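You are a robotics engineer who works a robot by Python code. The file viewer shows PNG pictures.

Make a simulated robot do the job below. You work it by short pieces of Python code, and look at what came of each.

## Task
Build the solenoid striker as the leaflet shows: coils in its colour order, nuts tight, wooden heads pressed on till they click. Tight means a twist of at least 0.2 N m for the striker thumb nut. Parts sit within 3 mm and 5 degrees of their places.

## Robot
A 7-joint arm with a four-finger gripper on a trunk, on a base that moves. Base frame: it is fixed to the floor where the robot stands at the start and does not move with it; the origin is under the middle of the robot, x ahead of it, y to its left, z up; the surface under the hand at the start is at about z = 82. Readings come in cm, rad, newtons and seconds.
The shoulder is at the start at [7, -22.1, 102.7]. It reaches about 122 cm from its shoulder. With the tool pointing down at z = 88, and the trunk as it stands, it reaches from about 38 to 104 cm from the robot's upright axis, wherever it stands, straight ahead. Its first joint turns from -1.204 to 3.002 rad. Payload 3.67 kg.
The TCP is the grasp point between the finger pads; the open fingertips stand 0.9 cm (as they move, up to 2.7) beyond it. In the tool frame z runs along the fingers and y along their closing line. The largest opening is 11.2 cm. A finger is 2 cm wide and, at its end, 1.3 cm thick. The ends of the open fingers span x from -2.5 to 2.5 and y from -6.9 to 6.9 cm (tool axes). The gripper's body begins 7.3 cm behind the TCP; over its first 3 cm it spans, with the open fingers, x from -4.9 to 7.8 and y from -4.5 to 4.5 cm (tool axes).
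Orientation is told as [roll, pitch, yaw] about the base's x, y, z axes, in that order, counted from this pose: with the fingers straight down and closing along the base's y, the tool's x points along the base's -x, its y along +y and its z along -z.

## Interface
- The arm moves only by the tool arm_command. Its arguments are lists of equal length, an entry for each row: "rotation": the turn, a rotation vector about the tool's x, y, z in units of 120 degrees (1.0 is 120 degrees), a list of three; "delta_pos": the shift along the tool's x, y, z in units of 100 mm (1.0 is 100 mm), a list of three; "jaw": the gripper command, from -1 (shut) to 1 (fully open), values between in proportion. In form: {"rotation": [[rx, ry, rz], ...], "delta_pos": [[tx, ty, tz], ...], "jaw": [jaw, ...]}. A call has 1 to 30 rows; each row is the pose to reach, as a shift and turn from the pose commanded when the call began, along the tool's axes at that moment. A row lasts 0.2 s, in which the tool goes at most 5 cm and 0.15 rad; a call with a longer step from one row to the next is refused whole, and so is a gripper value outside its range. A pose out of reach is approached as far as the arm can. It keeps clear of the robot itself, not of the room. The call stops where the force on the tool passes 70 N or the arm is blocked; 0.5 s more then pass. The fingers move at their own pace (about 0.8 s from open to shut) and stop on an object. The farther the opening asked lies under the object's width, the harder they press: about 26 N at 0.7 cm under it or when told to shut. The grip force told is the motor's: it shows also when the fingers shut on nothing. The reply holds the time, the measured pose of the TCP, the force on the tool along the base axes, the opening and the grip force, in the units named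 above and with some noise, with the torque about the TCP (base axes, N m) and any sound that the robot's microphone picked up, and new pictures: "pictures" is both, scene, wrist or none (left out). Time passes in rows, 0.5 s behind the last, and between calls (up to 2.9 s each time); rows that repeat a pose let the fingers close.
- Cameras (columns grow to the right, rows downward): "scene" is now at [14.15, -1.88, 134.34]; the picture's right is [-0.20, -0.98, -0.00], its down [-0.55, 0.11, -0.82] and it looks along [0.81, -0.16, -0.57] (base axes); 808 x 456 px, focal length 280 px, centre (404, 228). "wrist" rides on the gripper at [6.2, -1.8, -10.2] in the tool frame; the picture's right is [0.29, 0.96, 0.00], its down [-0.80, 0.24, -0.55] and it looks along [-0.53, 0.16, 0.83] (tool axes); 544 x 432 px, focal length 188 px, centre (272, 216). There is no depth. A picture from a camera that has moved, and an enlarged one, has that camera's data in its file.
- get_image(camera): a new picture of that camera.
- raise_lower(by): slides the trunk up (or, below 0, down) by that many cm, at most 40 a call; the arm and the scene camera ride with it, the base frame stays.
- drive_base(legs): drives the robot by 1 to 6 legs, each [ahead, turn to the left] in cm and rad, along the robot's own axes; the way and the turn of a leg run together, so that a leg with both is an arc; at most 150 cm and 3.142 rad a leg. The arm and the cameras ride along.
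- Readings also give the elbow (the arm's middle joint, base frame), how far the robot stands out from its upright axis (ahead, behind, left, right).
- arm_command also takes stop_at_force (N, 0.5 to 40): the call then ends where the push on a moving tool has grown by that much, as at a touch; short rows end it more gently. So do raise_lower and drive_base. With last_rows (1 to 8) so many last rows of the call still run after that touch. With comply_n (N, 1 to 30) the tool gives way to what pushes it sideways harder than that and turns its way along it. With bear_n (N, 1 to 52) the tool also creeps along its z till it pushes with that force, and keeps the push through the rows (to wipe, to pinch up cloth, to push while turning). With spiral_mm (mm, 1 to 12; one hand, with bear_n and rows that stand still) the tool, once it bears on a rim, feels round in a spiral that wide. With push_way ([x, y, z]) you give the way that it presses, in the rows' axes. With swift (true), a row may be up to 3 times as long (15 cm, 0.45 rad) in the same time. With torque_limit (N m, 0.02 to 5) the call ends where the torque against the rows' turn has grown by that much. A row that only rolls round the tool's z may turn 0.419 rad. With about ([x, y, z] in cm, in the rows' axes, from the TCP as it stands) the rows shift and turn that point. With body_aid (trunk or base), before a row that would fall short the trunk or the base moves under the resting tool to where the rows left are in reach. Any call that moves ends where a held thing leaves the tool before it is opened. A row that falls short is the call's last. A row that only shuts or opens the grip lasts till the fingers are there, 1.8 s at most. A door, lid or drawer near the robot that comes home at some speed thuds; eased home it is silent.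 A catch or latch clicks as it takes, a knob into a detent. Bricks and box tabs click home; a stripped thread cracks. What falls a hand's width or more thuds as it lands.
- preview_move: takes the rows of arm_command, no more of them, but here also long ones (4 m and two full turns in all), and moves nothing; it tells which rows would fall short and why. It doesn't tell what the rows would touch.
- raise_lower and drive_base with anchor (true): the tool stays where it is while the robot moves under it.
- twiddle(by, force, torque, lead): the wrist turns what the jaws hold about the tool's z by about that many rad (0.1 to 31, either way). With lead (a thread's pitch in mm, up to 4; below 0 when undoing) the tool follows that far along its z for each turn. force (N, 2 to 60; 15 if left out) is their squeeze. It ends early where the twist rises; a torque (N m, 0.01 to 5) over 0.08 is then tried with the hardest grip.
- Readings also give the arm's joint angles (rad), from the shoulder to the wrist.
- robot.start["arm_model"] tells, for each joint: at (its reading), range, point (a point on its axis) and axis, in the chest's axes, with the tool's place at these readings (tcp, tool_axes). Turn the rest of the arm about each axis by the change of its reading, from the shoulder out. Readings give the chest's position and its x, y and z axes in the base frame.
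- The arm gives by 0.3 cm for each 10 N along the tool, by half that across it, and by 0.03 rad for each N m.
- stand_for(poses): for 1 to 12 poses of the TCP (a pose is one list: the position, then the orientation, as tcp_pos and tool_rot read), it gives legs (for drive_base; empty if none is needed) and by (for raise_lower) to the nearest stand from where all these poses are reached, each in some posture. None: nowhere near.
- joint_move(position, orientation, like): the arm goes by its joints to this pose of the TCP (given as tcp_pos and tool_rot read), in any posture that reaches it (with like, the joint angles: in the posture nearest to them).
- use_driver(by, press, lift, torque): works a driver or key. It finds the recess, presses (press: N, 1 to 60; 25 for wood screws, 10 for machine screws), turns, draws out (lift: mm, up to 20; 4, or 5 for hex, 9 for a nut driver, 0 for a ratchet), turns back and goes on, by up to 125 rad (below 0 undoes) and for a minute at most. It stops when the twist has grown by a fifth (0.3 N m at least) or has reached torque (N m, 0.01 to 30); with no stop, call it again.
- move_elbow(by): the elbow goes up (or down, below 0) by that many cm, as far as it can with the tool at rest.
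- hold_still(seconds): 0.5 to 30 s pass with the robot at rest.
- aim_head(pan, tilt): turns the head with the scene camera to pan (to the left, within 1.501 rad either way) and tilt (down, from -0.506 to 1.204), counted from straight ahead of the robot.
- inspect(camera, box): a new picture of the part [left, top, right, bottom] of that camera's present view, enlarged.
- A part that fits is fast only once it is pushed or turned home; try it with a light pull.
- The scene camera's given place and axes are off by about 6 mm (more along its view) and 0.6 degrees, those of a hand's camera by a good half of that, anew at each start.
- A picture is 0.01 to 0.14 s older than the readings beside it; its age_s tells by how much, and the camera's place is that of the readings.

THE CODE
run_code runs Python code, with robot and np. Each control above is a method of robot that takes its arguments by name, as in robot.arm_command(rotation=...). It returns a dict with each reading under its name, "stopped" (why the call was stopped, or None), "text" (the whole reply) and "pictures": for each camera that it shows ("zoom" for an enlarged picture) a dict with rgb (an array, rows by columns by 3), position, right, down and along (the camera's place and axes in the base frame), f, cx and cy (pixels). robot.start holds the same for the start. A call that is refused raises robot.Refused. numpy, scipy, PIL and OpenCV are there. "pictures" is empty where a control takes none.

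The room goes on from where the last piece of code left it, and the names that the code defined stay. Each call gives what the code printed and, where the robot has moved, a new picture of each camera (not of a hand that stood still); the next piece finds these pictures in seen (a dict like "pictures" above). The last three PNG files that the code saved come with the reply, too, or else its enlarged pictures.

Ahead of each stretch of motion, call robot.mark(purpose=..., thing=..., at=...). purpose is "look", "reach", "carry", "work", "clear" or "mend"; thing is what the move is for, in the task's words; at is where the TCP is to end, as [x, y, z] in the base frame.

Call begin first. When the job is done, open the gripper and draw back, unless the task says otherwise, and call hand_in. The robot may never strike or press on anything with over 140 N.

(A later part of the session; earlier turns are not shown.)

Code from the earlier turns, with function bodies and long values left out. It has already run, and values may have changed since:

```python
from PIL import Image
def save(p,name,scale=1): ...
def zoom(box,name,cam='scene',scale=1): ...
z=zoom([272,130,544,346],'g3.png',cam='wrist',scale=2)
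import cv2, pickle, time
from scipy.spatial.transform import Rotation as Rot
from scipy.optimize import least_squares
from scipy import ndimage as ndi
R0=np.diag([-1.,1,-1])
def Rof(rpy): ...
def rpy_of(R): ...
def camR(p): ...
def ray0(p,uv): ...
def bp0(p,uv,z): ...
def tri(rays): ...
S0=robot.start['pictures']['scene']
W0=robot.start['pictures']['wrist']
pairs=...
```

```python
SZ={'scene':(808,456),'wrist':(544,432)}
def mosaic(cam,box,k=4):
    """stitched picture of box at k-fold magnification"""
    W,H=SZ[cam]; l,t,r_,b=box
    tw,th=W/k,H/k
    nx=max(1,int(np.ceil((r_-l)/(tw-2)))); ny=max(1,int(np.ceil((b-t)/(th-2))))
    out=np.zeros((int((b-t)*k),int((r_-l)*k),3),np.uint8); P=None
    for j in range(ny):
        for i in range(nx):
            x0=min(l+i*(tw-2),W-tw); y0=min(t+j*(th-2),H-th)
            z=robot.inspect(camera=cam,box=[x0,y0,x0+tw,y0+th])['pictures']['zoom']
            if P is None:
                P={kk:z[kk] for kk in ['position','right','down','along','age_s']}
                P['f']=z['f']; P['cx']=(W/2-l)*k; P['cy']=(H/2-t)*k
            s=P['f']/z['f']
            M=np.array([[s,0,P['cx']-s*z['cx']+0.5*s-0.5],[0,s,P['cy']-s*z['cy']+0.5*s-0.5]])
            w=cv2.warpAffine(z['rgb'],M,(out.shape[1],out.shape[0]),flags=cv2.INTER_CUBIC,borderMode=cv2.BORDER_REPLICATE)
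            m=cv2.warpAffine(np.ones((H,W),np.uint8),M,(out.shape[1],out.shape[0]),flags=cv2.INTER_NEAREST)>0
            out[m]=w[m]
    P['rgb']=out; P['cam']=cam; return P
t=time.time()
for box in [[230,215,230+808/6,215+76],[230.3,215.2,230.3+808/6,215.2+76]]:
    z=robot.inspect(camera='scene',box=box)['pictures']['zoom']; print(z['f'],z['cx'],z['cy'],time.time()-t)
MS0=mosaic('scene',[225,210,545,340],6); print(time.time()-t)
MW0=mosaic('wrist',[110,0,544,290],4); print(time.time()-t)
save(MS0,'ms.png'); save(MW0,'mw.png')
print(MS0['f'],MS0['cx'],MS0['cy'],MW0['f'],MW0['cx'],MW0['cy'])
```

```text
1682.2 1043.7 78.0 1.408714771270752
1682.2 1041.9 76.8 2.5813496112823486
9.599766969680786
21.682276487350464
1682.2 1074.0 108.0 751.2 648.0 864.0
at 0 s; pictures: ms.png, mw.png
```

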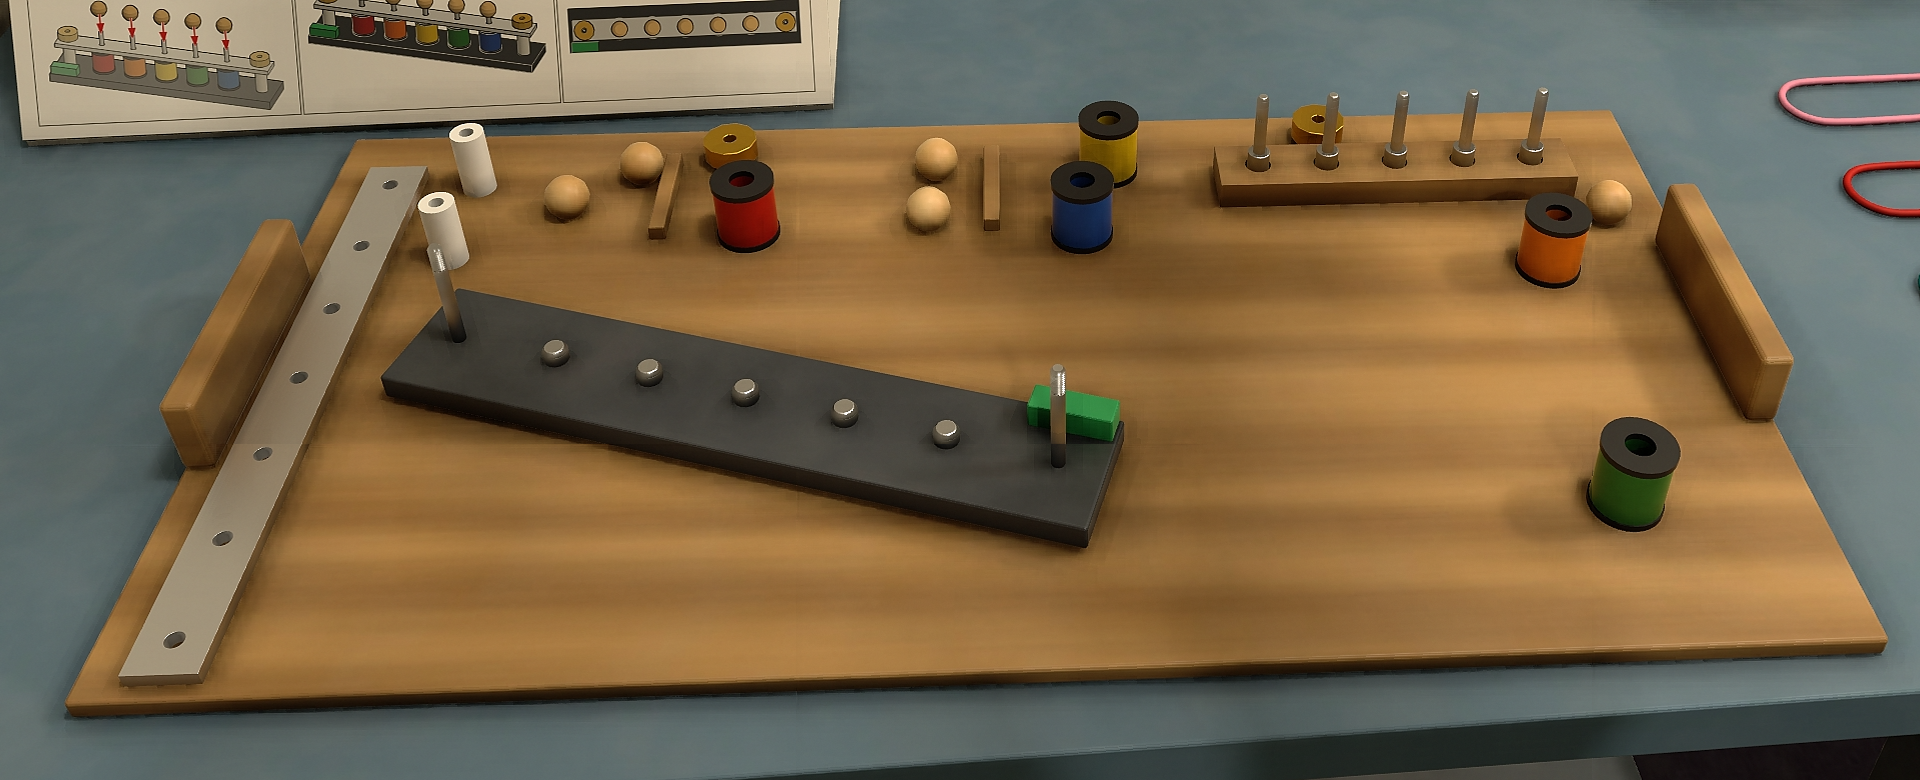

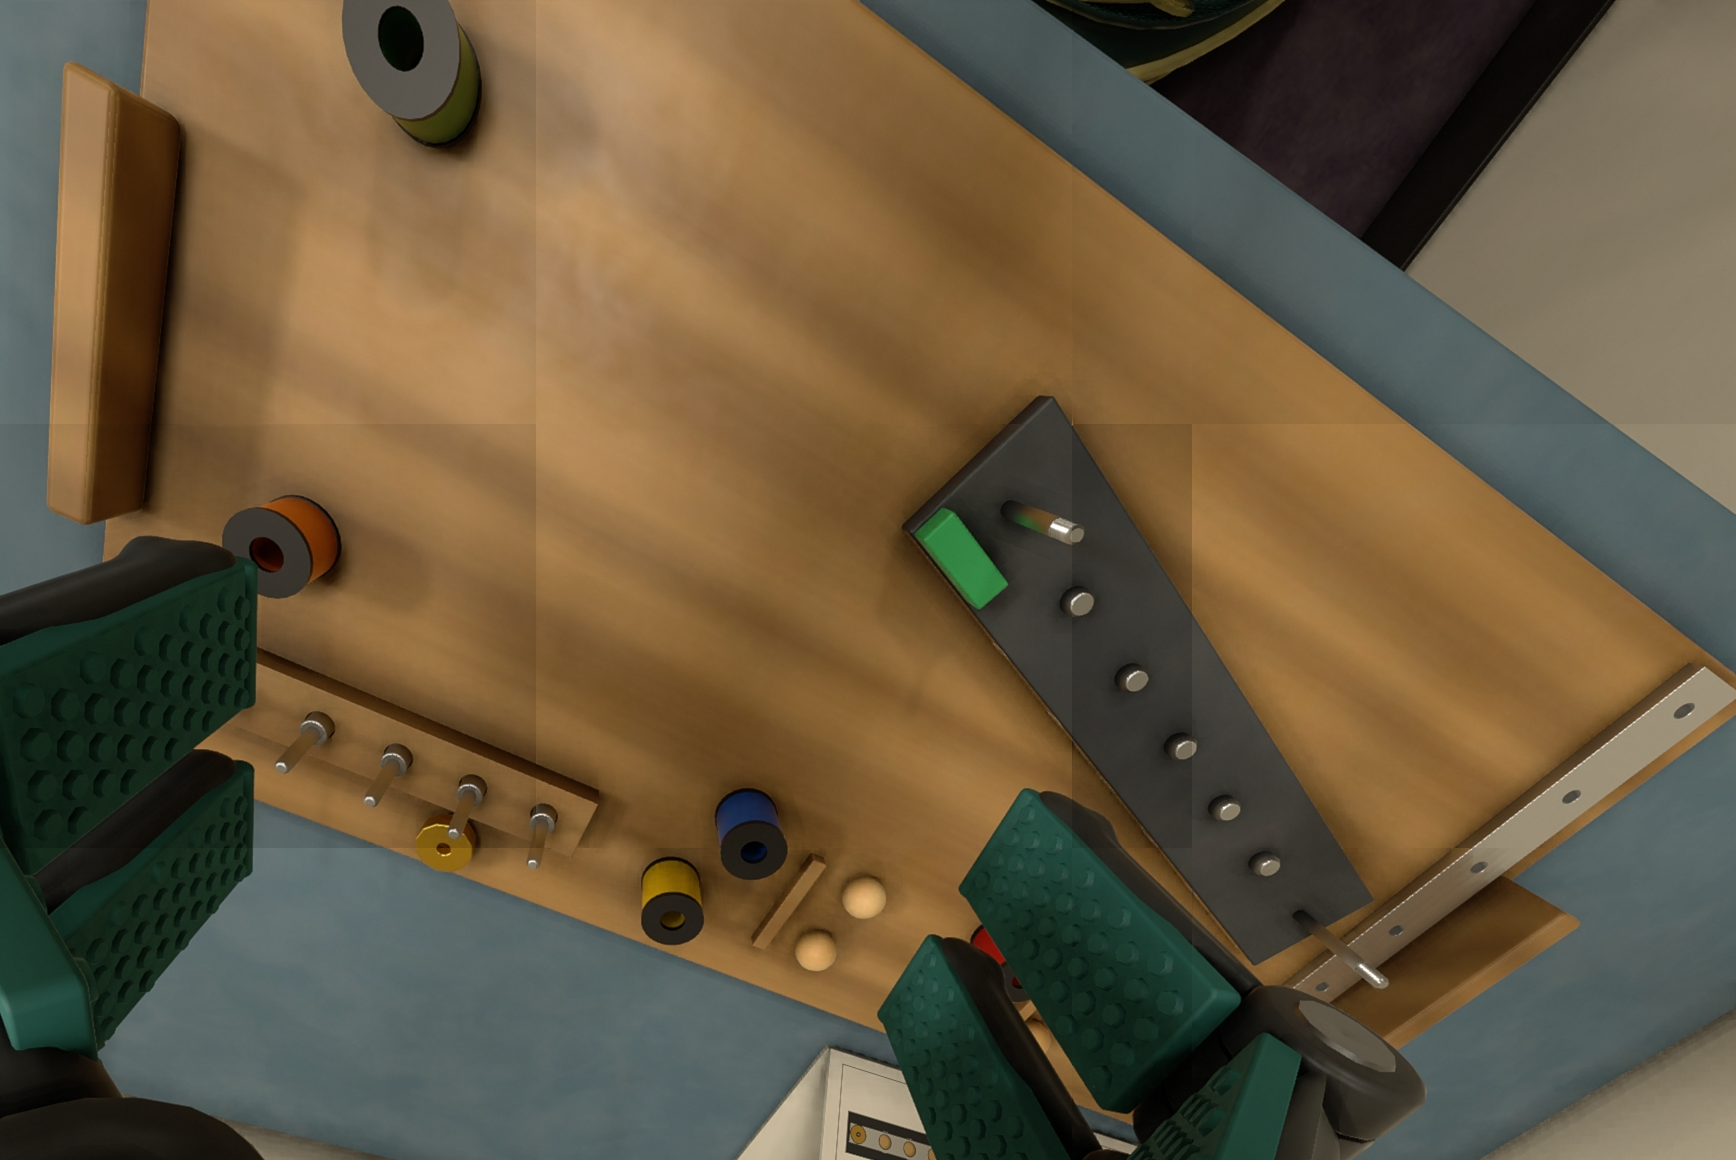

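```python
def proj0(p,X):
    Y=(np.atleast_2d(X)-np.array(p['position']))@camR(p)
    return np.c_[p['cx']+p['f']*Y[:,0]/Y[:,2],p['cy']+p['f']*Y[:,1]/Y[:,2]]
def bpN(p,uv,z):
    uv=np.atleast_2d(uv); d=np.c_[(uv[:,0]-p['cx'])/p['f'],(uv[:,1]-p['cy'])/p['f'],np.ones(len(uv))]@camR(p).T
    o=np.array(p['position']); return o+d*((z-o[2])/d[:,2])[:,None]
def smooth(p):
    if '_s' not in p: p['_s']=cv2.GaussianBlur(np.sqrt(p['rgb'].astype(np.float32))*16,(0,0),0.8)
    return p['_s']
def edges(p,uv,nrm,w):
    im=smooth(p); ts=np.arange(-w,w+.01,0.25)
    xy=uv[:,None,:]+nrm[:,None,:]*ts[None,:,None]-0.5
    v=cv2.remap(im,xy[...,0].astype(np.float32),xy[...,1].astype(np.float32),cv2.INTER_CUBIC,borderMode=cv2.BORDER_REPLICATE)
    g=np.linalg.norm(ndi.gaussian_filter1d(v,2,axis=1,order=1),axis=2)*4
    g2=g*np.exp(-0.5*(ts/(w*1.0))**2)
    i=np.argmax(g2,axis=1); ok=(i>1)&(i<len(ts)-2)
    H,W=im.shape[:2]; ok&=(uv[:,0]>2)&(uv[:,0]<W-2)&(uv[:,1]>2)&(uv[:,1]<H-2)
    return uv+nrm*ts[i][:,None],g[np.arange(len(i)),i]*ok
def fitcirc(p,c,r,ws=(6,4,2.5),arc=None,fixr=False,gmin=2.5):
    c=np.array(c,float); a=np.linspace(0,2*np.pi,72,endpoint=False) if arc is None else np.linspace(arc[0],arc[1],72)
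    for w in ws:
        U=np.c_[np.cos(a),np.sin(a),0*a]; uv=proj0(p,c+r*U)
        T=proj0(p,c+r*np.c_[np.cos(a+.01),np.sin(a+.01),0*a])-uv; T/=np.linalg.norm(T,axis=1)[:,None]; N=np.c_[T[:,1],-T[:,0]]
        e,g=edges(p,uv,N,w); k=g>gmin
        if k.sum()<8: return None
        X=bpN(p,e[k],c[2])[:,:2]; px=np.linalg.norm(c-p['position'])/p['f']
        s=least_squares(lambda q:(np.linalg.norm(X-q[:2],axis=1)-(r if fixr else q[2]))/px,[c[0],c[1],r],loss='cauchy',f_scale=0.6)
        c[:2]=s.x[:2]; r=r if fixr else s.x[2]
    return dict(c=c,r=r,uv=proj0(p,c)[0],inl=float((np.abs(s.fun)<1).sum()/len(a)),e=e[k])
def circpts(c,r,n=72):
    a=np.linspace(0,2*np.pi,n); return np.array(c)+r*np.c_[np.cos(a),np.sin(a),0*a]
def tile(p,uv,half,curves=[],pts=[],size=240,label=''):
    s=size/(2*half); M=np.array([[s,0,-s*(uv[0]-half)+0.5*s-0.5],[0,s,-s*(uv[1]-half)+0.5*s-0.5]])
    im=cv2.warpAffine(p['rgb'],M,(size,size),flags=cv2.INTER_CUBIC).copy()
    o=np.array([uv[0]-half,uv[1]-half])
    for cu in curves:
        for q in (cu-o)*s-0.5: cv2.circle(im,(int(q[0]*16),int(q[1]*16)),12,(0,255,255),-1,cv2.LINE_AA,4)
    for q in pts:
        q=(np.array(q)-o)*s-0.5; cv2.drawMarker(im,(int(round(q[0])),int(round(q[1]))),(255,0,255),cv2.MARKER_CROSS,9,1)
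    cv2.putText(im,label,(3,14),cv2.FONT_HERSHEY_SIMPLEX,0.45,(255,255,255),1,cv2.LINE_AA); return im
def sheet(ts,name,n=6):
    ts=list(ts)
    while len(ts)%n: ts.append(np.zeros_like(ts[0]))
    Image.fromarray(np.vstack([np.hstack(ts[i:i+n]) for i in range(0,len(ts),n)])).save(name)
# name: (scene px, wrist px, z, r)
F={'green':((1640,446),(401,38),87,1.55),'orange':((1558,215),(266,553),87,1.55),'blue':((1082,181),(754,851),87,1.55),'yellow':((1108,119),(672,918),87,1.55),'red':((742,180),None,87,1.55),
'peg1':((946,427),(1081,603),85.6,.38),'peg2':((844,406),(1136,680),85.6,.38),'peg3':((744,386),(1185,748),85.6,.38),'peg4':((649,366),(1229,810),85.6,.38),'peg5':((555,347),(1269,865),85.6,.38),
'h1':((174,639),(1684,710),84.2,.38),'h2':((222,538),(1571,797),84.2,.38),'h3':((263,454),(1479,867),84.2,.38),'h4':((299,377),(1396,930),84.2,.38),'h5':((332,308),(1323,987),84.2,.38),'h6':((361,245),None,84.2,.38),'h7':((390,185),None,84.2,.38),
'nut1':((730,138),None,85,1.35),'nut2':((1317,119),(443,849),85,1.35),'sp1':((436,202),None,87,.85),'sp2':((466,132),None,87,.85)}
ts=[];OB0={}
for k,(a,b,z,r) in F.items():
    for nm,p,uv in [('S',MS0,a),('W',MW0,b)]:
        if uv is None: continue
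        f=fitcirc(p,bp0(p,uv,z),r,ws=(5,3,2) if r>.5 else (3,2,1.5))
        OB0[nm,k]=f['uv']; print(k,nm,f['c'],round(f['r'],3),round(f['inl'],2))
        cu=proj0(p,circpts(f['c'],f['r'],30)); ts.append(tile(p,f['uv'],np.ptp(cu,axis=0).max()*0.9,[cu],[f['uv']],label=k+nm,size=200))
sheet(ts,'fit.png',8)
```

```text
green S [ 55.024 -32.357  87.   ] 1.49 0.97
green W [ 54.897 -33.062  87.   ] 1.499 0.64
orange S [ 69.041 -35.402  87.   ] 1.627 0.68
orange W [ 68.998 -36.164  87.   ] 1.501 0.88
blue S [ 75.738 -14.683  87.   ] 1.629 0.68
blue W [ 75.658 -15.24   87.   ] 1.541 0.92
yellow S [ 80.465 -16.95   87.   ] 1.646 0.58
yellow W [ 80.335 -17.524  87.   ] 1.548 0.97
red S [79.155  0.929 87.   ] 1.503 0.96
peg1 S [62.608 -6.41  85.6  ] 0.428 1.0
peg1 W [62.327 -6.779 85.6  ] 0.435 1.0
peg2 S [64.61 -2.5  85.6 ] 0.427 1.0
peg2 W [64.323 -2.842 85.6  ] 0.436 1.0
peg3 S [66.605  1.417 85.6  ] 0.431 1.0
peg3 W [66.322  1.09  85.6  ] 0.439 1.0
peg4 S [68.609  5.332 85.6  ] 0.435 1.0
peg4 W [68.315  5.018 85.6  ] 0.439 1.0
peg5 S [70.615  9.257 85.6  ] 0.433 1.0
peg5 W [70.297  8.942 85.6  ] 0.449 1.0
h1 S [58.989 22.194 84.2  ] 0.363 1.0
h1 W [58.835 21.796 84.2  ] 0.349 1.0
h2 S [63.65  21.484 84.2  ] 0.363 1.0
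h2 W [63.467 21.085 84.2  ] 0.346 1.0
h3 S [68.024 20.824 84.2  ] 0.36 1.0
h3 W [67.799 20.421 84.2  ] 0.341 1.0
h4 S [72.414 20.163 84.2  ] 0.359 1.0
h4 W [72.157 19.743 84.2  ] 0.325 1.0
h5 S [76.81  19.497 84.2  ] 0.359 1.0
h5 W [76.522 19.072 84.2  ] 0.314 1.0
h6 S [81.214 18.839 84.2  ] 0.36 1.0
h7 S [85.927 18.127 84.2  ] 0.357 1.0
nut1 S [85.383  1.49  85.   ] 1.319 0.94
nut2 S [ 81.167 -28.155  85.   ] 1.312 0.85
nut2 W [ 80.878 -28.678  85.   ] 1.327 0.96
sp1 S [80.103 14.772 87.   ] 0.804 0.97
sp2 S [85.626 13.933 87.   ] 0.808 0.99
at 0 s; pictures: fit.png
```

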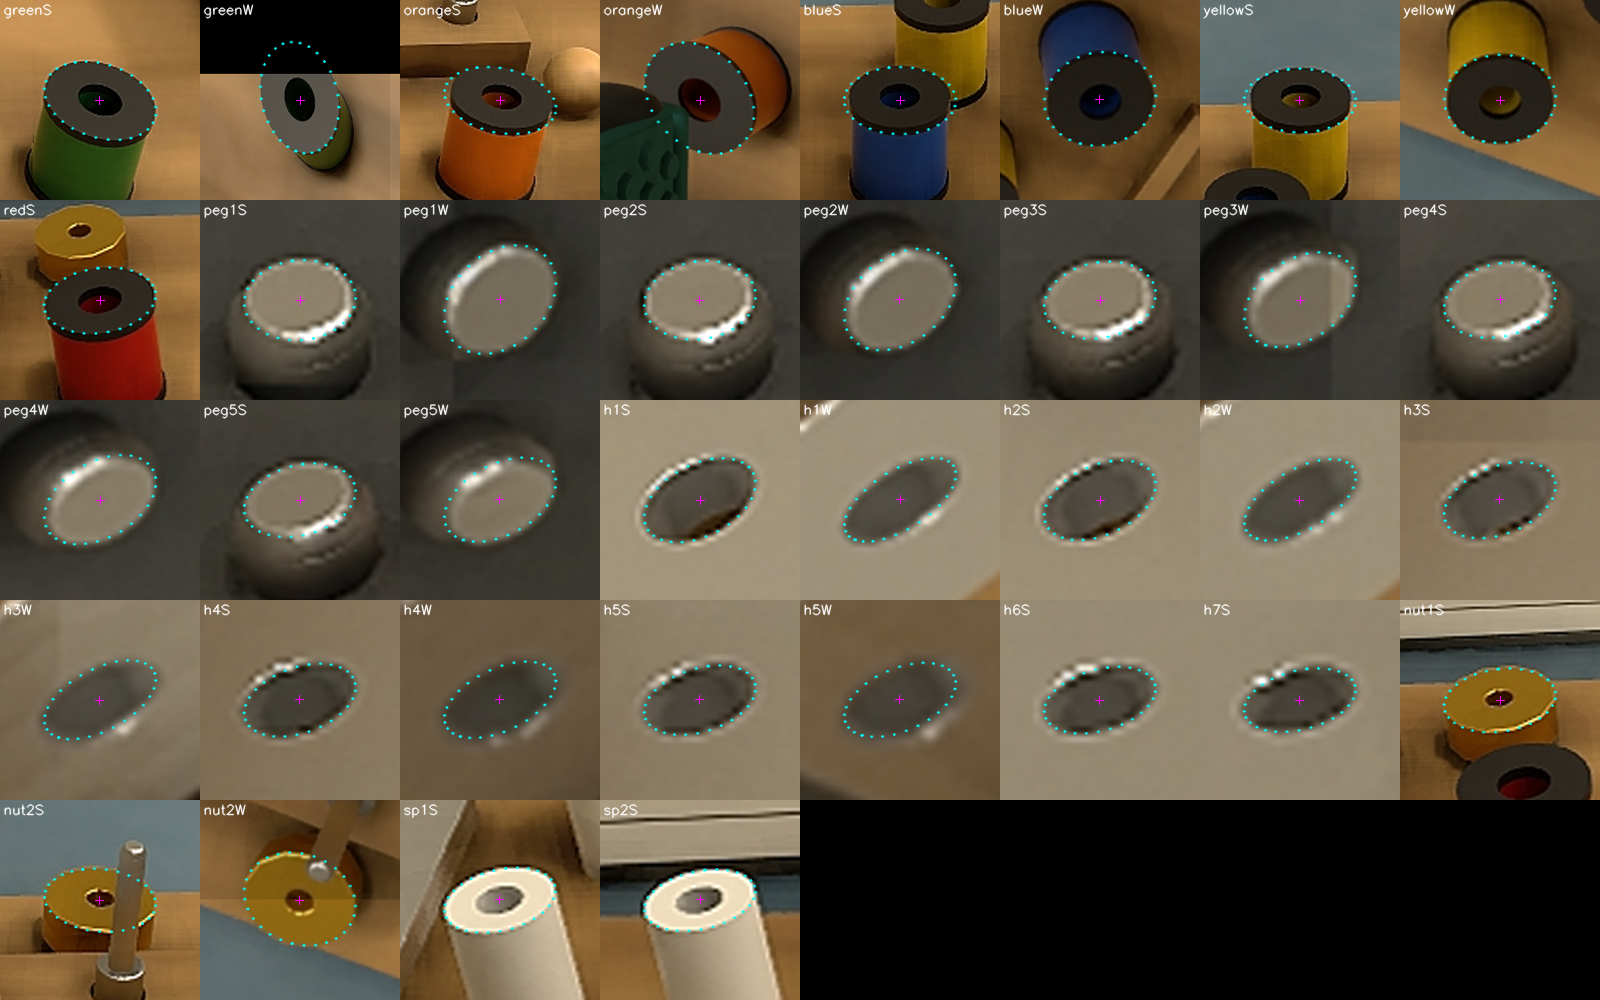

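```python
def fitrings(p,c,rings,ws=(5,3,2),free_r=False,gmin=2.5,mask=None):
    """rings: (r,dz,arc) arc in 'all','far','near' or (mid offset from the far direction, half width); ('side',r,dz0,dz1) silhouettes of a cylinder"""
    c=np.array(c,float); rs=np.array([g[0] if g[0]!='side' else g[1] for g in rings],float); o=np.array(p['position'])
    for w in ws:
        az=np.arctan2(c[1]-o[1],c[0]-o[0]); data=[]
        for g,r in zip(rings,rs):
            if g[0]=='side':
                D=np.linalg.norm((c-o)[:2]); 
                for sg in (1,-1):
                    a=az+sg*(np.pi/2+np.arcsin(min(.99,r/D))); zz=np.linspace(g[2],g[3],20)
                    X=c+np.c_[0*zz+r*np.cos(a),0*zz+r*np.sin(a),zz]; uv=proj0(p,X); T=proj0(p,X+[0,0,.01])-uv
                    T/=np.linalg.norm(T,axis=1)[:,None]; N=np.c_[T[:,1],-T[:,0]]; e,gr=edges(p,uv,N,w); k=gr>gmin
                    if mask is not None: k&=mask(e)
                    data.append((len(data),rings.index(g),np.c_[0*zz+np.cos(a),0*zz+np.sin(a),0*zz][k],zz[k],e[k],N[k],len(k)))
            else:
                m,h={'all':(0,np.pi*.98),'far':(0,1.6),'near':(np.pi,1.6)}.get(g[2],g[2])
                a=az+m+np.linspace(-h,h,int(16*h)); U=np.c_[np.cos(a),np.sin(a),0*a]; X=c+r*U+[0,0,g[1]]; uv=proj0(p,X)
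                T=proj0(p,X+.01*np.c_[-np.sin(a),np.cos(a),0*a])-uv; T/=np.linalg.norm(T,axis=1)[:,None]; N=np.c_[T[:,1],-T[:,0]]
                e,gr=edges(p,uv,N,w); k=gr>gmin
                if mask is not None: k&=mask(e)
                data.append((len(data),rings.index(g),U[k],0*a[k]+g[1],e[k],N[k],len(k)))
        def res(q):
            cc=np.r_[q[:2],c[2]]; rr=q[2:] if free_r else rs; out=[]
            for _,i,U,zz,e,N,n in data:
                if len(e): out.append(((proj0(p,cc+rr[i]*U+np.c_[0*zz,0*zz,zz])-e)*N).sum(1))
            return np.concatenate(out)
        s=least_squares(res,np.r_[c[:2],rs] if free_r else c[:2],loss='cauchy',f_scale=max(0.6,w/6))
        c[:2]=s.x[:2]
        if free_r: rs=s.x[2:]
    return dict(c=c,rs=rs,uv=proj0(p,c)[0],inl=float((np.abs(s.fun)<1).sum()/sum(d[6] for d in data)),e=np.vstack([d[4] for d in data]),
                model=np.vstack([proj0(p,c+rs[d[1]]*d[2]+np.c_[0*d[3],0*d[3],d[3]]) for d in data if len(d[4])]))
def ftile(p,f,label,size=200,k=0.75):
    m=f['model']; return tile(p,(m.max(0)+m.min(0))/2,np.ptp(m,axis=0).max()*k,[m[::2]],[f['uv']],label=label,size=size)
ts=[]
for k in ['green','orange','blue','yellow','red']:
    a,b,z,r=F[k]
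    for nm,p,uv in [('S',MS0,a),('W',MW0,b)]:
        if uv is None: continue
        f=fitrings(p,bp0(p,uv,z),[(1.5,0,'far'),(0.6,0,'near')],free_r=True,ws=(3,2,2))
        OB0[nm,k]=f['uv']; print(k,nm,f['c'],f['rs'],round(f['inl'],2)); ts.append(ftile(p,f,k+nm))
sheet(ts,'fit.png',5)
PL=mosaic('wrist',[90,125,190,265],6); PR=mosaic('wrist',[320,190,440,320],6)
save(PL,'pl.png',1.5); save(PR,'pr.png',1.5)
```

```text
green S [ 55.036 -32.361  87.   ] [1.482 0.591] 1.0
green W [ 54.895 -33.07   87.   ] [1.493 0.582] 0.7
orange S [ 69.174 -35.518  87.   ] [1.493 0.582] 1.0
orange W [ 69.02  -36.187  87.   ] [1.492 0.585] 0.88
blue S [ 75.922 -14.713  87.   ] [1.491 0.592] 1.0
blue W [ 75.734 -15.197  87.   ] [1.481 0.578] 1.0
yellow S [ 80.662 -17.011  87.   ] [1.488 0.592] 1.0
yellow W [ 80.431 -17.488  87.   ] [1.476 0.577] 1.0
red S [79.167  0.933 87.   ] [1.491 0.594] 1.0
at 0 s; pictures: fit.png, pl.png, pr.png
```

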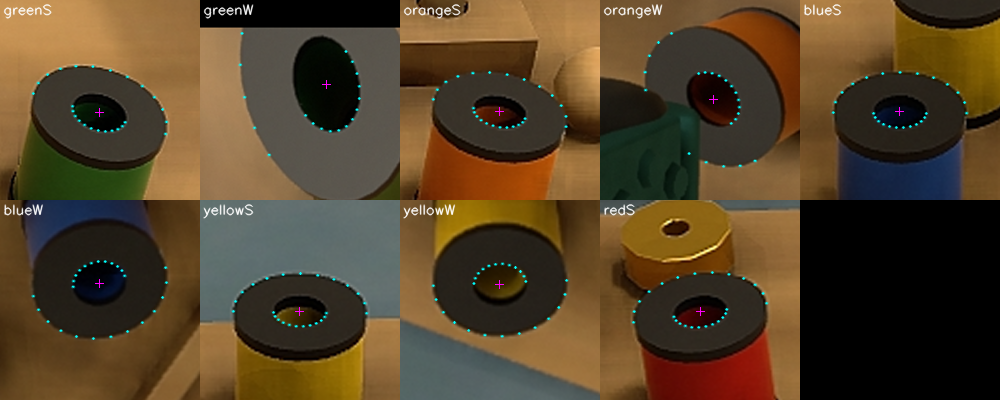

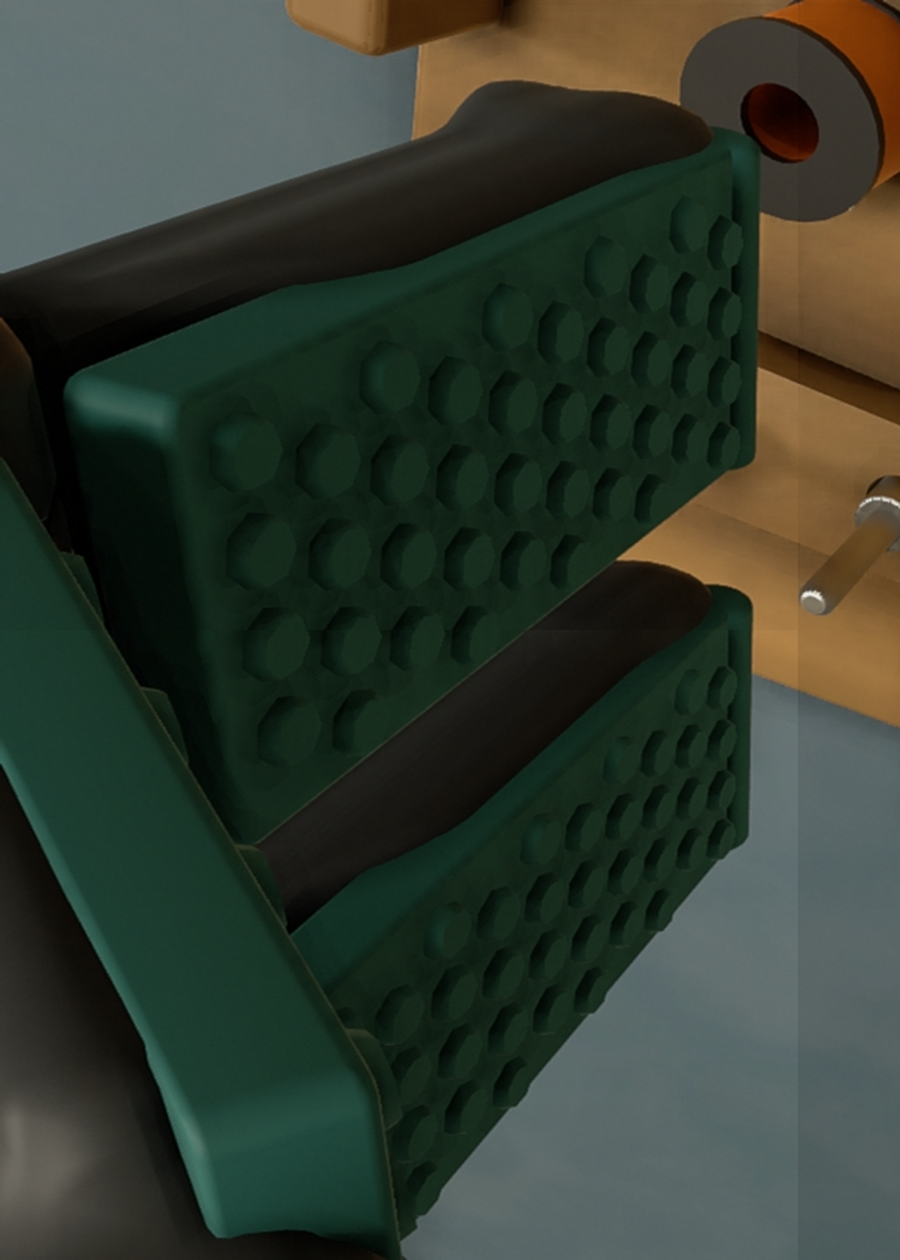

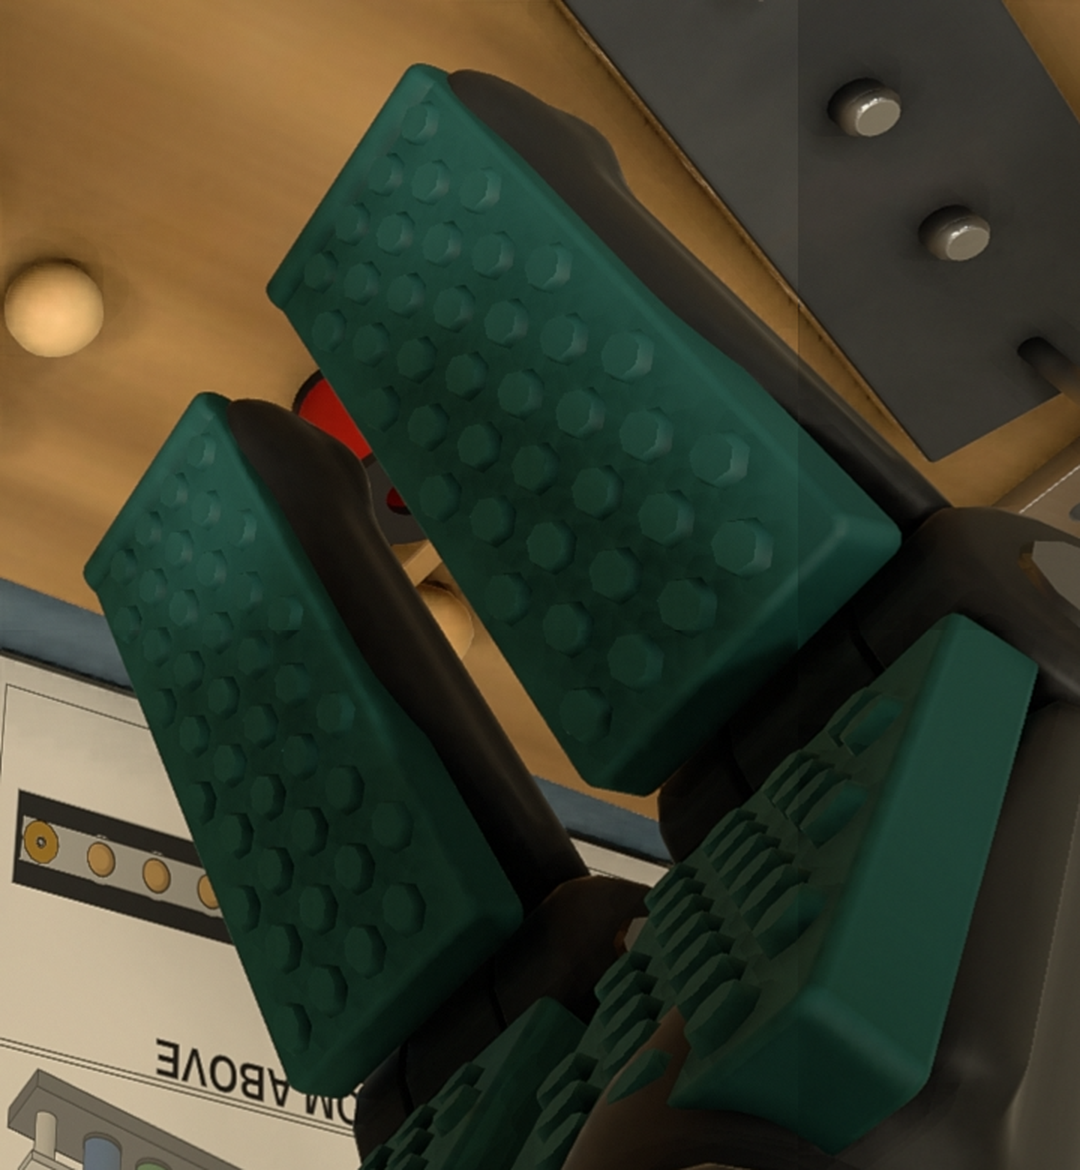

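```python
T0=np.array(robot.start['tcp_pos']); RT0=Rof(robot.start['tool_rot'])
MNT_t=RT0.T@(W0['position']-T0); MNT_R=RT0.T@camR(W0); print(MNT_t,MNT_R)
pads=[] # (picture, uv, sx, sy, row, j)
def addpad(P,pts,sx,sy,row):
    for j,q in enumerate(pts): pads.append((P,np.array(q)/1.5,sx,sy,row,1.5-j))
addpad(PL,[(727,242),(727,313),(726,381),(725,444)],1,-1,0)
addpad(PL,[(250,452),(265,551),(278,645),(290,731)],1,-1,1)
addpad(PL,[(724,685),(724,740),(723,791),(722,838)],-1,-1,0)
addpad(PR,[(418,121),(384,174),(349,224),(318,271)],1,1,0)
addpad(PR,[(741,546),(686,604),(634,660),(584,713)],1,1,1)
addpad(PR,[(200,451),(173,492),(148,531),(122,568)],-1,1,0)
addpad(PR,[(401,908),(361,950),(323,990),(288,1026)],-1,1,1)
def corr(p,d):
    R=camR(p); R2=R@Rot.from_rotvec(d[3:]).as_matrix(); q=dict(p)
    q.update(position=np.array(p['position'])+R@d[:3],right=R2[:,0],down=R2[:,1],along=R2[:,2]); return q
def intool(p):
    q=dict(p); q.update(position=MNT_t,right=MNT_R[:,0],down=MNT_R[:,1],along=MNT_R[:,2]); return q
def padres(d,g):
    xc,pit,y0,y1,z0,z1=g; out=[]
    for P,uv,sx,sy,row,j in pads:
        X=[sx*xc+j*pit,sy*(y1 if row else y0),z1 if row else z0]
        out.append(proj0(corr(intool(P),d),X)[0]-uv)
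    return np.concatenate(out)
def f(q):
    d=q[:6]; g=q[6:]
    return np.r_[padres(d,g)/1.0,d[:3]/.25,d[3:]/.005,(g[2]-5.6)/.05,(g[3]-5.6)/.1]
s=least_squares(f,np.r_[np.zeros(6),1.5,.45,5.6,5.6,.6,-3]); print(s.x[:3],np.degrees(s.x[3:6]),s.x[6:],np.std(s.fun[:56]))
print(np.sqrt(np.diag(np.linalg.inv(s.jac.T@s.jac)))); print(s.fun[:56].reshape(-1,2).T)
print('cam in tool',MNT_t+MNT_R@s.x[:3])
```

```text
[  6.06  -1.9  -10.22] [[ 0.288 -0.798 -0.53 ]
 [ 0.958  0.24   0.159]
 [ 0.001 -0.553  0.833]]
[0.783 0.316 0.209] [ 0.772 -1.437  0.088] [ 1.503  0.419  5.597  5.66  -0.402 -4.159] 5.920388893931091
[0.015 0.144 0.21  0.001 0.001 0.    0.012 0.004 0.044 0.045 0.262 0.255]
[[ -1.473  -0.929   0.257   1.422  -4.872  -3.489  -1.498   0.502   3.953   4.355   5.409   6.449  -3.903  -3.569  -1.715  -1.724   0.606   0.431   0.189
    0.399  -1.528  -0.683  -0.596   0.706   0.772   1.678   2.389   2.164]
 [ -8.445  -8.452  -8.53   -7.213  11.002   9.423   7.071   6.325  -5.595  -7.224  -7.512  -6.384   6.971   6.504   6.706   7.651 -13.264 -10.752  -9.067
   -7.377  10.163   9.613   9.497   9.86   -1.431  -0.638   0.217   2.549]]
cam in tool [  5.922  -1.041 -10.22 ]
at 0 s; pictures: none, as the robot has not moved
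```

```python
def padres(d,g):
    xc,pit,y0,y1,z0,z1,st=g; out=[]
    for P,uv,sx,sy,row,j in pads:
        X=[sx*xc+(j+st*sy*(-1 if row else 1))*pit,sy*(y1 if row else y0),z1 if row else z0]
        out.append(proj0(corr(intool(P),d),X)[0]-uv)
    return np.concatenate(out)
def f(q):
    d=q[:6]; g=q[6:]
    return np.r_[padres(d,g)/1.0,d[:3]/.25,d[3:]/.005,(g[2]-5.6)/.05,(g[3]-5.6)/.1]
s=least_squares(f,np.r_[np.zeros(6),1.5,.45,5.6,5.6,.6,-3,.25]); print(s.x[:3],np.degrees(s.x[3:6]),s.x[6:],np.std(s.fun[:56]))
print(np.sqrt(np.diag(np.linalg.inv(s.jac.T@s.jac)))); print(s.fun[:56].reshape(-1,2).T)
print('cam in tool',MNT_t+MNT_R@s.x[:3])
```

```text
[0.376 0.222 0.147] [0.084 0.306 0.087] [ 1.495  0.418  5.59   5.682 -0.491 -4.244  0.237] 0.7213451548398667
[0.017 0.144 0.21  0.001 0.001 0.    0.012 0.004 0.044 0.045 0.262 0.254 0.005]
[[-0.444 -0.669 -0.217  0.244 -1.211 -0.674  0.5    1.713  0.143 -0.023  0.484  0.997 -0.072 -0.241  1.122  0.633 -0.921 -0.863 -0.937 -0.616 -0.81  -0.401
  -0.739  0.146  0.126  0.932  1.521  1.155]
 [-1.17  -1.019 -0.975  0.43  -0.423  0.132 -0.372  0.488  1.635 -0.006 -0.321  0.763  1.073  0.062 -0.247  0.217 -0.205  0.334  0.206  0.228  0.627 -0.265
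  -0.705 -0.65   0.089 -0.216 -0.383  0.998]]
cam in tool [  5.913  -1.463 -10.22 ]
at 0 s; pictures: none, as the robot has not moved
```

```python
VIEW={'S0':MS0,'W0':MW0}
OBS={(('S0' if a=='S' else 'W0'),k):v for (a,k),v in OB0.items()}
ZG={k:'coil' for k in ['green','orange','blue','yellow','red']}
ZG.update({f'peg{i}':'peg' for i in range(1,6)}); ZG.update({f'h{i}':'bar' for i in range(1,8)}); ZG.update(nut1='nut',nut2='nut',sp1='sp',sp2='sp')
PT={k:bp0(MS0,OB0['S',k],F[k][2]) for k in F}
DW=s.x[:6].copy(); DS=np.zeros(6); G=s.x[6:].copy()
def C(p): return corr(p,DW if p['cam']=='wrist' else DS)
def BA(verbose=True,sp=0.03,sr=0.0007):
    global DW,DS,G
    names=sorted({k for v,k in OBS}); groups=sorted({ZG.get(k,k) for k in names}); wv=[v for v in VIEW if VIEW[v]['cam']=='wrist' and any(a==v for a,b in OBS)]
    ni={k:i for i,k in enumerate(names)}; gi=[groups.index(ZG.get(k,k)) for k in names]
    z0=[np.mean([PT[k][2] for k in names if ZG.get(k,k)==g]) for g in groups]
    q0=np.r_[DW,DS,G,np.array([PT[k][:2] for k in names]).ravel(),z0,np.zeros(6*len(wv))]; n=len(names); m=len(groups)
    byv={v:([ni[k] for (a,k) in OBS if a==v],np.array([OBS[a,k] for (a,k) in OBS if a==v])) for v in VIEW if any(a==v for a,b in OBS)}
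    def un(q): return q[:6],q[6:12],q[12:19],np.c_[q[19:19+2*n].reshape(-1,2),q[19+2*n:19+2*n+m][gi]],q[19+2*n+m:].reshape(-1,6)
    def rs(q):
        dw,ds,g,X,dv=un(q); out={}
        for v,(idx,uv) in byv.items():
            p=VIEW[v]; pc=corr(p,dw+dv[wv.index(v)] if p['cam']=='wrist' else ds)
            out[v]=(proj0(pc,X[idx])-uv)
        return out
    def f(q):
        dw,ds,g,X,dv=un(q); o=rs(q)
        return np.r_[np.concatenate([(o[v]/(0.5 if VIEW[v]['cam']=='scene' else np.hypot(0.5,0.012*VIEW[v]['f']/np.linalg.norm(X[byv[v][0]]-VIEW[v]['position'],axis=1))[:,None])).ravel() for v in o]),
          padres(dw,g)/2.5,dw[:3]/.3,dw[3:]/.005,ds[:3]/.6,ds[3:]/.008,(g[2]-5.6)/.05,(g[3]-5.6)/.1,(g[0]-1.5)/.01,(dv[:,:3]/sp).ravel(),(dv[:,3:]/sr).ravel()]
    s=least_squares(f,q0,loss='soft_l1',f_scale=2.0,x_scale='jac'); DW,DS,G,X,dv=un(s.x)
    for k in names: PT[k]=X[ni[k]]
    for v,d in zip(wv,dv): VIEW[v]['dv']=d
    sd=np.sqrt(np.diag(np.linalg.pinv(s.jac.T@s.jac)))
    if verbose:
        print('DW',DW[:3],np.degrees(DW[3:]),'sd',sd[:3],np.degrees(sd[3:6])); print('cam in tool',MNT_t+MNT_R@DW[:3]); print('DS',DS[:3],np.degrees(DS[3:]),'sd',sd[6:9]); print('G',G, 'pad rms',np.std(padres(DW,G)))
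        for v,o in rs(s.x).items():
            j=np.argmax(np.linalg.norm(o,axis=1)); print(v,len(o),'rms %.2f'%np.sqrt((o**2).mean()),'worst',names[byv[v][0][j]],o[j], (np.r_[VIEW[v]['dv'][:3],np.degrees(VIEW[v]['dv'][3:])] if v in wv else ''))
    return sd
ZG['sp1']=ZG['sp2']='coil'
BA()
for k in PT: print(k,PT[k])
print([np.linalg.norm(PT[f'peg{i}']-PT[f'peg{i+1}']).round(3) for i in range(1,5)],[np.linalg.norm(PT[f'h{i}']-PT[f'h{i+1}']).round(3) for i in range(1,7)])
```

```text
DW [0.395 0.128 0.272] [0.084 0.221 0.084] sd [0.025 0.173 0.257] [0.096 0.109 0.045]
cam in tool [  5.927  -1.448 -10.064]
DS [-0.067 -0.678 -0.111] [-0.587  0.069 -0.086] sd [0.23  0.325 0.581]
G [ 1.498  0.419  5.599  5.69  -0.319 -4.076  0.233] pad rms 0.7416412060204346
S0 21 rms 0.04 worst peg5 [0.063 0.106] 
W0 15 rms 0.05 worst peg5 [0.037 0.145] [ 0.    -0.001  0.001  0.002 -0.001 -0.002]
green [ 54.994 -32.473  87.011]
orange [ 69.015 -35.539  87.011]
blue [ 75.684 -14.698  87.011]
yellow [ 80.344 -16.977  87.011]
red [78.885  0.935 87.011]
peg1 [62.343 -6.397 85.775]
peg2 [64.319 -2.49  85.775]
peg3 [66.295  1.417 85.775]
peg4 [68.271  5.321 85.775]
peg5 [70.242  9.229 85.775]
h1 [58.845 22.242 84.277]
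h2 [63.465 21.51  84.277]
h3 [67.785 20.828 84.277]
h4 [72.124 20.144 84.277]
h5 [76.463 19.46  84.277]
h6 [80.796 18.783 84.277]
h7 [85.426 18.053 84.277]
nut1 [84.87   1.48  85.092]
nut2 [ 80.718 -28.064  85.092]
sp1 [79.811 14.752 87.011]
sp2 [85.24  13.895 87.011]
[np.float64(4.378), np.float64(4.378), np.float64(4.376), np.float64(4.377)] [np.float64(4.677), np.float64(4.374), np.float64(4.393), np.float64(4.392), np.float64(4.386), np.float64(4.687)]
at 0 s; pictures: none, as the robot has not moved
```

```python
ST={'r':robot.start}; LOG=[]
def upd(r,show=True):
    ST['r']=r; LOG.append({k:v for k,v in r.items() if k!='pictures'})
    if show:
        print('t',r['clock'],'tcp',r['tcp_pos'],'rot',np.degrees(r['tool_rot']).round(2),'F',r['ft_force'],'T',r['torque'],'w',r['width'],'g',r['gripper_force'],'stop',r['stopped'])
        known=('clock','tcp_pos','tool_rot','ft_force','torque','width','gripper_force','joint angles','elbow','trunk travel','robot x','stands out','chest','head pan')
        ex=[l for l in r['text'].split('\n') if not l.startswith(known)]
        if ex: print('   ',ex)
    return r
def cur(): return np.array(ST['r']['tcp_pos'],float),Rof(ST['r']['tool_rot'])
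def Ry(deg): return Rof([0,0,np.radians(deg)])
def jw(w): return float(np.clip(w/5.6-1,-1,1))
JAW={'w':11.2}
def rows_of(poses,frm=None):
    p0,Rc=frm or cur()
    return dict(rotation=[(Rot.from_matrix(Rc.T@R).as_rotvec()/np.radians(120)).tolist() for p,R,w in poses],
                delta_pos=[(Rc.T@(np.array(p)-p0)/10).tolist() for p,R,w in poses],jaw=[jw(w) for p,R,w in poses])
def path(wps,R1=None,w1=None,v=3.8,om=0.135,rspan=(0,1),wspan=(0,1),blend=2.5,acc=1.3,frm=None,vend=None):
    """flowing path through waypoints with rounded corners; rows of (pos,R,width)"""
    p0,Rc=frm or cur(); R1=Rc if R1 is None else R1; w0=JAW['w']; w1=w0 if w1 is None else w1
    P=[p0]+[np.array(w,float) for w in wps]; pts=[p0]
    for i in range(1,len(P)-1):
        a,b=P[i-1]-P[i],P[i+1]-P[i]; la,lb=np.linalg.norm(a),np.linalg.norm(b)
        A=P[i]+a/la*min(blend,la*.5); B=P[i]+b/lb*min(blend*2,lb*.5) if la<lb else P[i]+b/lb*min(blend,lb*.5)
        if la>=lb: A=P[i]+a/la*min(blend*2,la*.5)
        pts+=[(1-t)**2*A+2*t*(1-t)*P[i]+t*t*B for t in np.linspace(0,1,12)]
    pts=np.array(pts+[P[-1]]); s=np.r_[0,np.cumsum(np.linalg.norm(np.diff(pts,axis=0),axis=1))]; L=max(s[-1],1e-6)
    rv=Rot.from_matrix(R1@Rc.T).as_rotvec(); ang=np.linalg.norm(rv)
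    u=np.linspace(0,1,801); fr=lambda x,sp:np.clip((x-sp[0])/(sp[1]-sp[0]),0,1)
    vm=np.full(len(u),v); k=(u>=rspan[0]-.03)&(u<=rspan[1]+.03)
    if ang>1e-4: vm[k]=min(v,om*L*(rspan[1]-rspan[0])/ang)
    vm[0]=min(vm[0],.5); vm[-1]=min(vm[-1],.25); ds=L/800
    for i in range(1,801): vm[i]=min(vm[i],np.sqrt(vm[i-1]**2+2*acc*ds))
    for i in range(799,-1,-1): vm[i]=min(vm[i],np.sqrt(vm[i+1]**2+2*acc*.7*ds))
    t=np.r_[0,np.cumsum(ds/((vm[1:]+vm[:-1])/2))]; n=max(1,int(np.ceil(t[-1]))); uu=np.interp(np.arange(1,n+1)/n*t[-1],t,u)
    return [(np.array([np.interp(x*L,s,pts[:,j]) for j in range(3)]),Rot.from_rotvec(rv*fr(x,rspan)).as_matrix()@Rc,w0+(w1-w0)*fr(x,wspan)) for x in uu]
def run(poses,show=True,**kw):
    kw.setdefault('pictures','none'); assert len(poses)<=30,len(poses)
    r=robot.arm_command(**rows_of(poses),**kw); JAW['w']=poses[-1][2]; return upd(r,show)
def prev(ps):
    r=robot.preview_move(**rows_of([(p,Ry(y),5) for p,y in ps])); print(r['text'])
prev([((75.7,-14.7,93),-10),((75.7,-14.7,88),-10),((75.7,-14.7,95),-10),((70.2,9.2,95),63),((70.2,9.2,89),63),((55,-32.5,95),63),((55,-32.5,88),63),((62.3,-6.4,92),63),((85,1.5,86),63),((85.2,13.9,88),63),((72,20,86),-9),((66,1.4,94),63),((77,-37,90),80),((72,9,94),150)])
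```

```text
every row is in reach
at 0 s; pictures: scene, wrist
```

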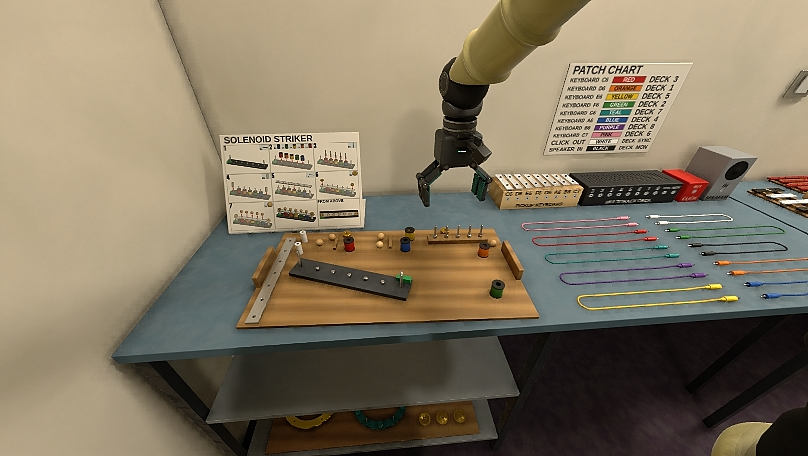

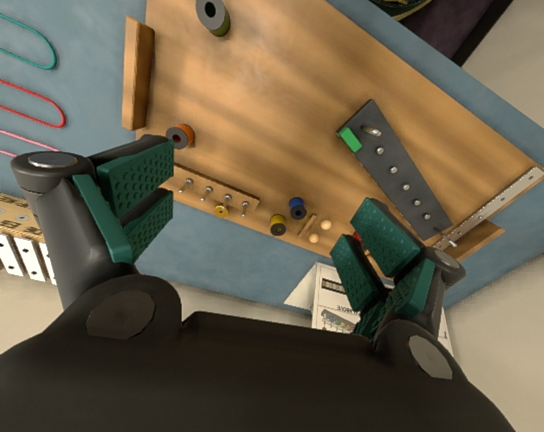

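```python
b=PT['blue']
robot.mark(purpose='reach',thing='blue coil',at=[b[0],b[1],88.0])
ps=path([[b[0],b[1],97],[b[0],b[1],92.5]],Ry(-10),5.2,rspan=(0,.8),wspan=(0,.7)); print(len(ps))
r=run(ps); print(r['joint angles'],r['chest position'],r['head pan, tilt'])
def toolpose(p):
    R=camR(p)@MNT_R.T; return np.array(p['position'])-R@MNT_t,R
W1=mosaic('wrist',[0,0,544,330],3); save(W1,'w.png')
t,R=toolpose(W1); print(t,np.degrees(rpy_of(R)))
Sx=mosaic('scene',[350,170,480,270],6); save(Sx,'s.png',1.5); print(Sx['position'],Sx['along'])
```

```text
8
t 2.1 tcp [75.64, -14.54, 92.69] rot [ -0.11   0.   -10.08] F [-0.3, 0.3, -0.2] T [0.05, -0.01, 0.02] w 5.2 g 0.0 stop None
    ["joints allow a turn about the tool's z of: [1.047, -4.014]"]
[2.569, -0.028, 0.12, 1.742, -0.058, -0.829, 0.332] [-0.05, -0.03, 102.63] [-0.199, 0.6]
[ 75.611 -14.524  92.692] [  0.06   -0.002 -10.029]
[ 14.13  -1.87 134.34] [ 0.809 -0.163 -0.565]
at 2 s; pictures: scene, wrist, w.png, s.png
```

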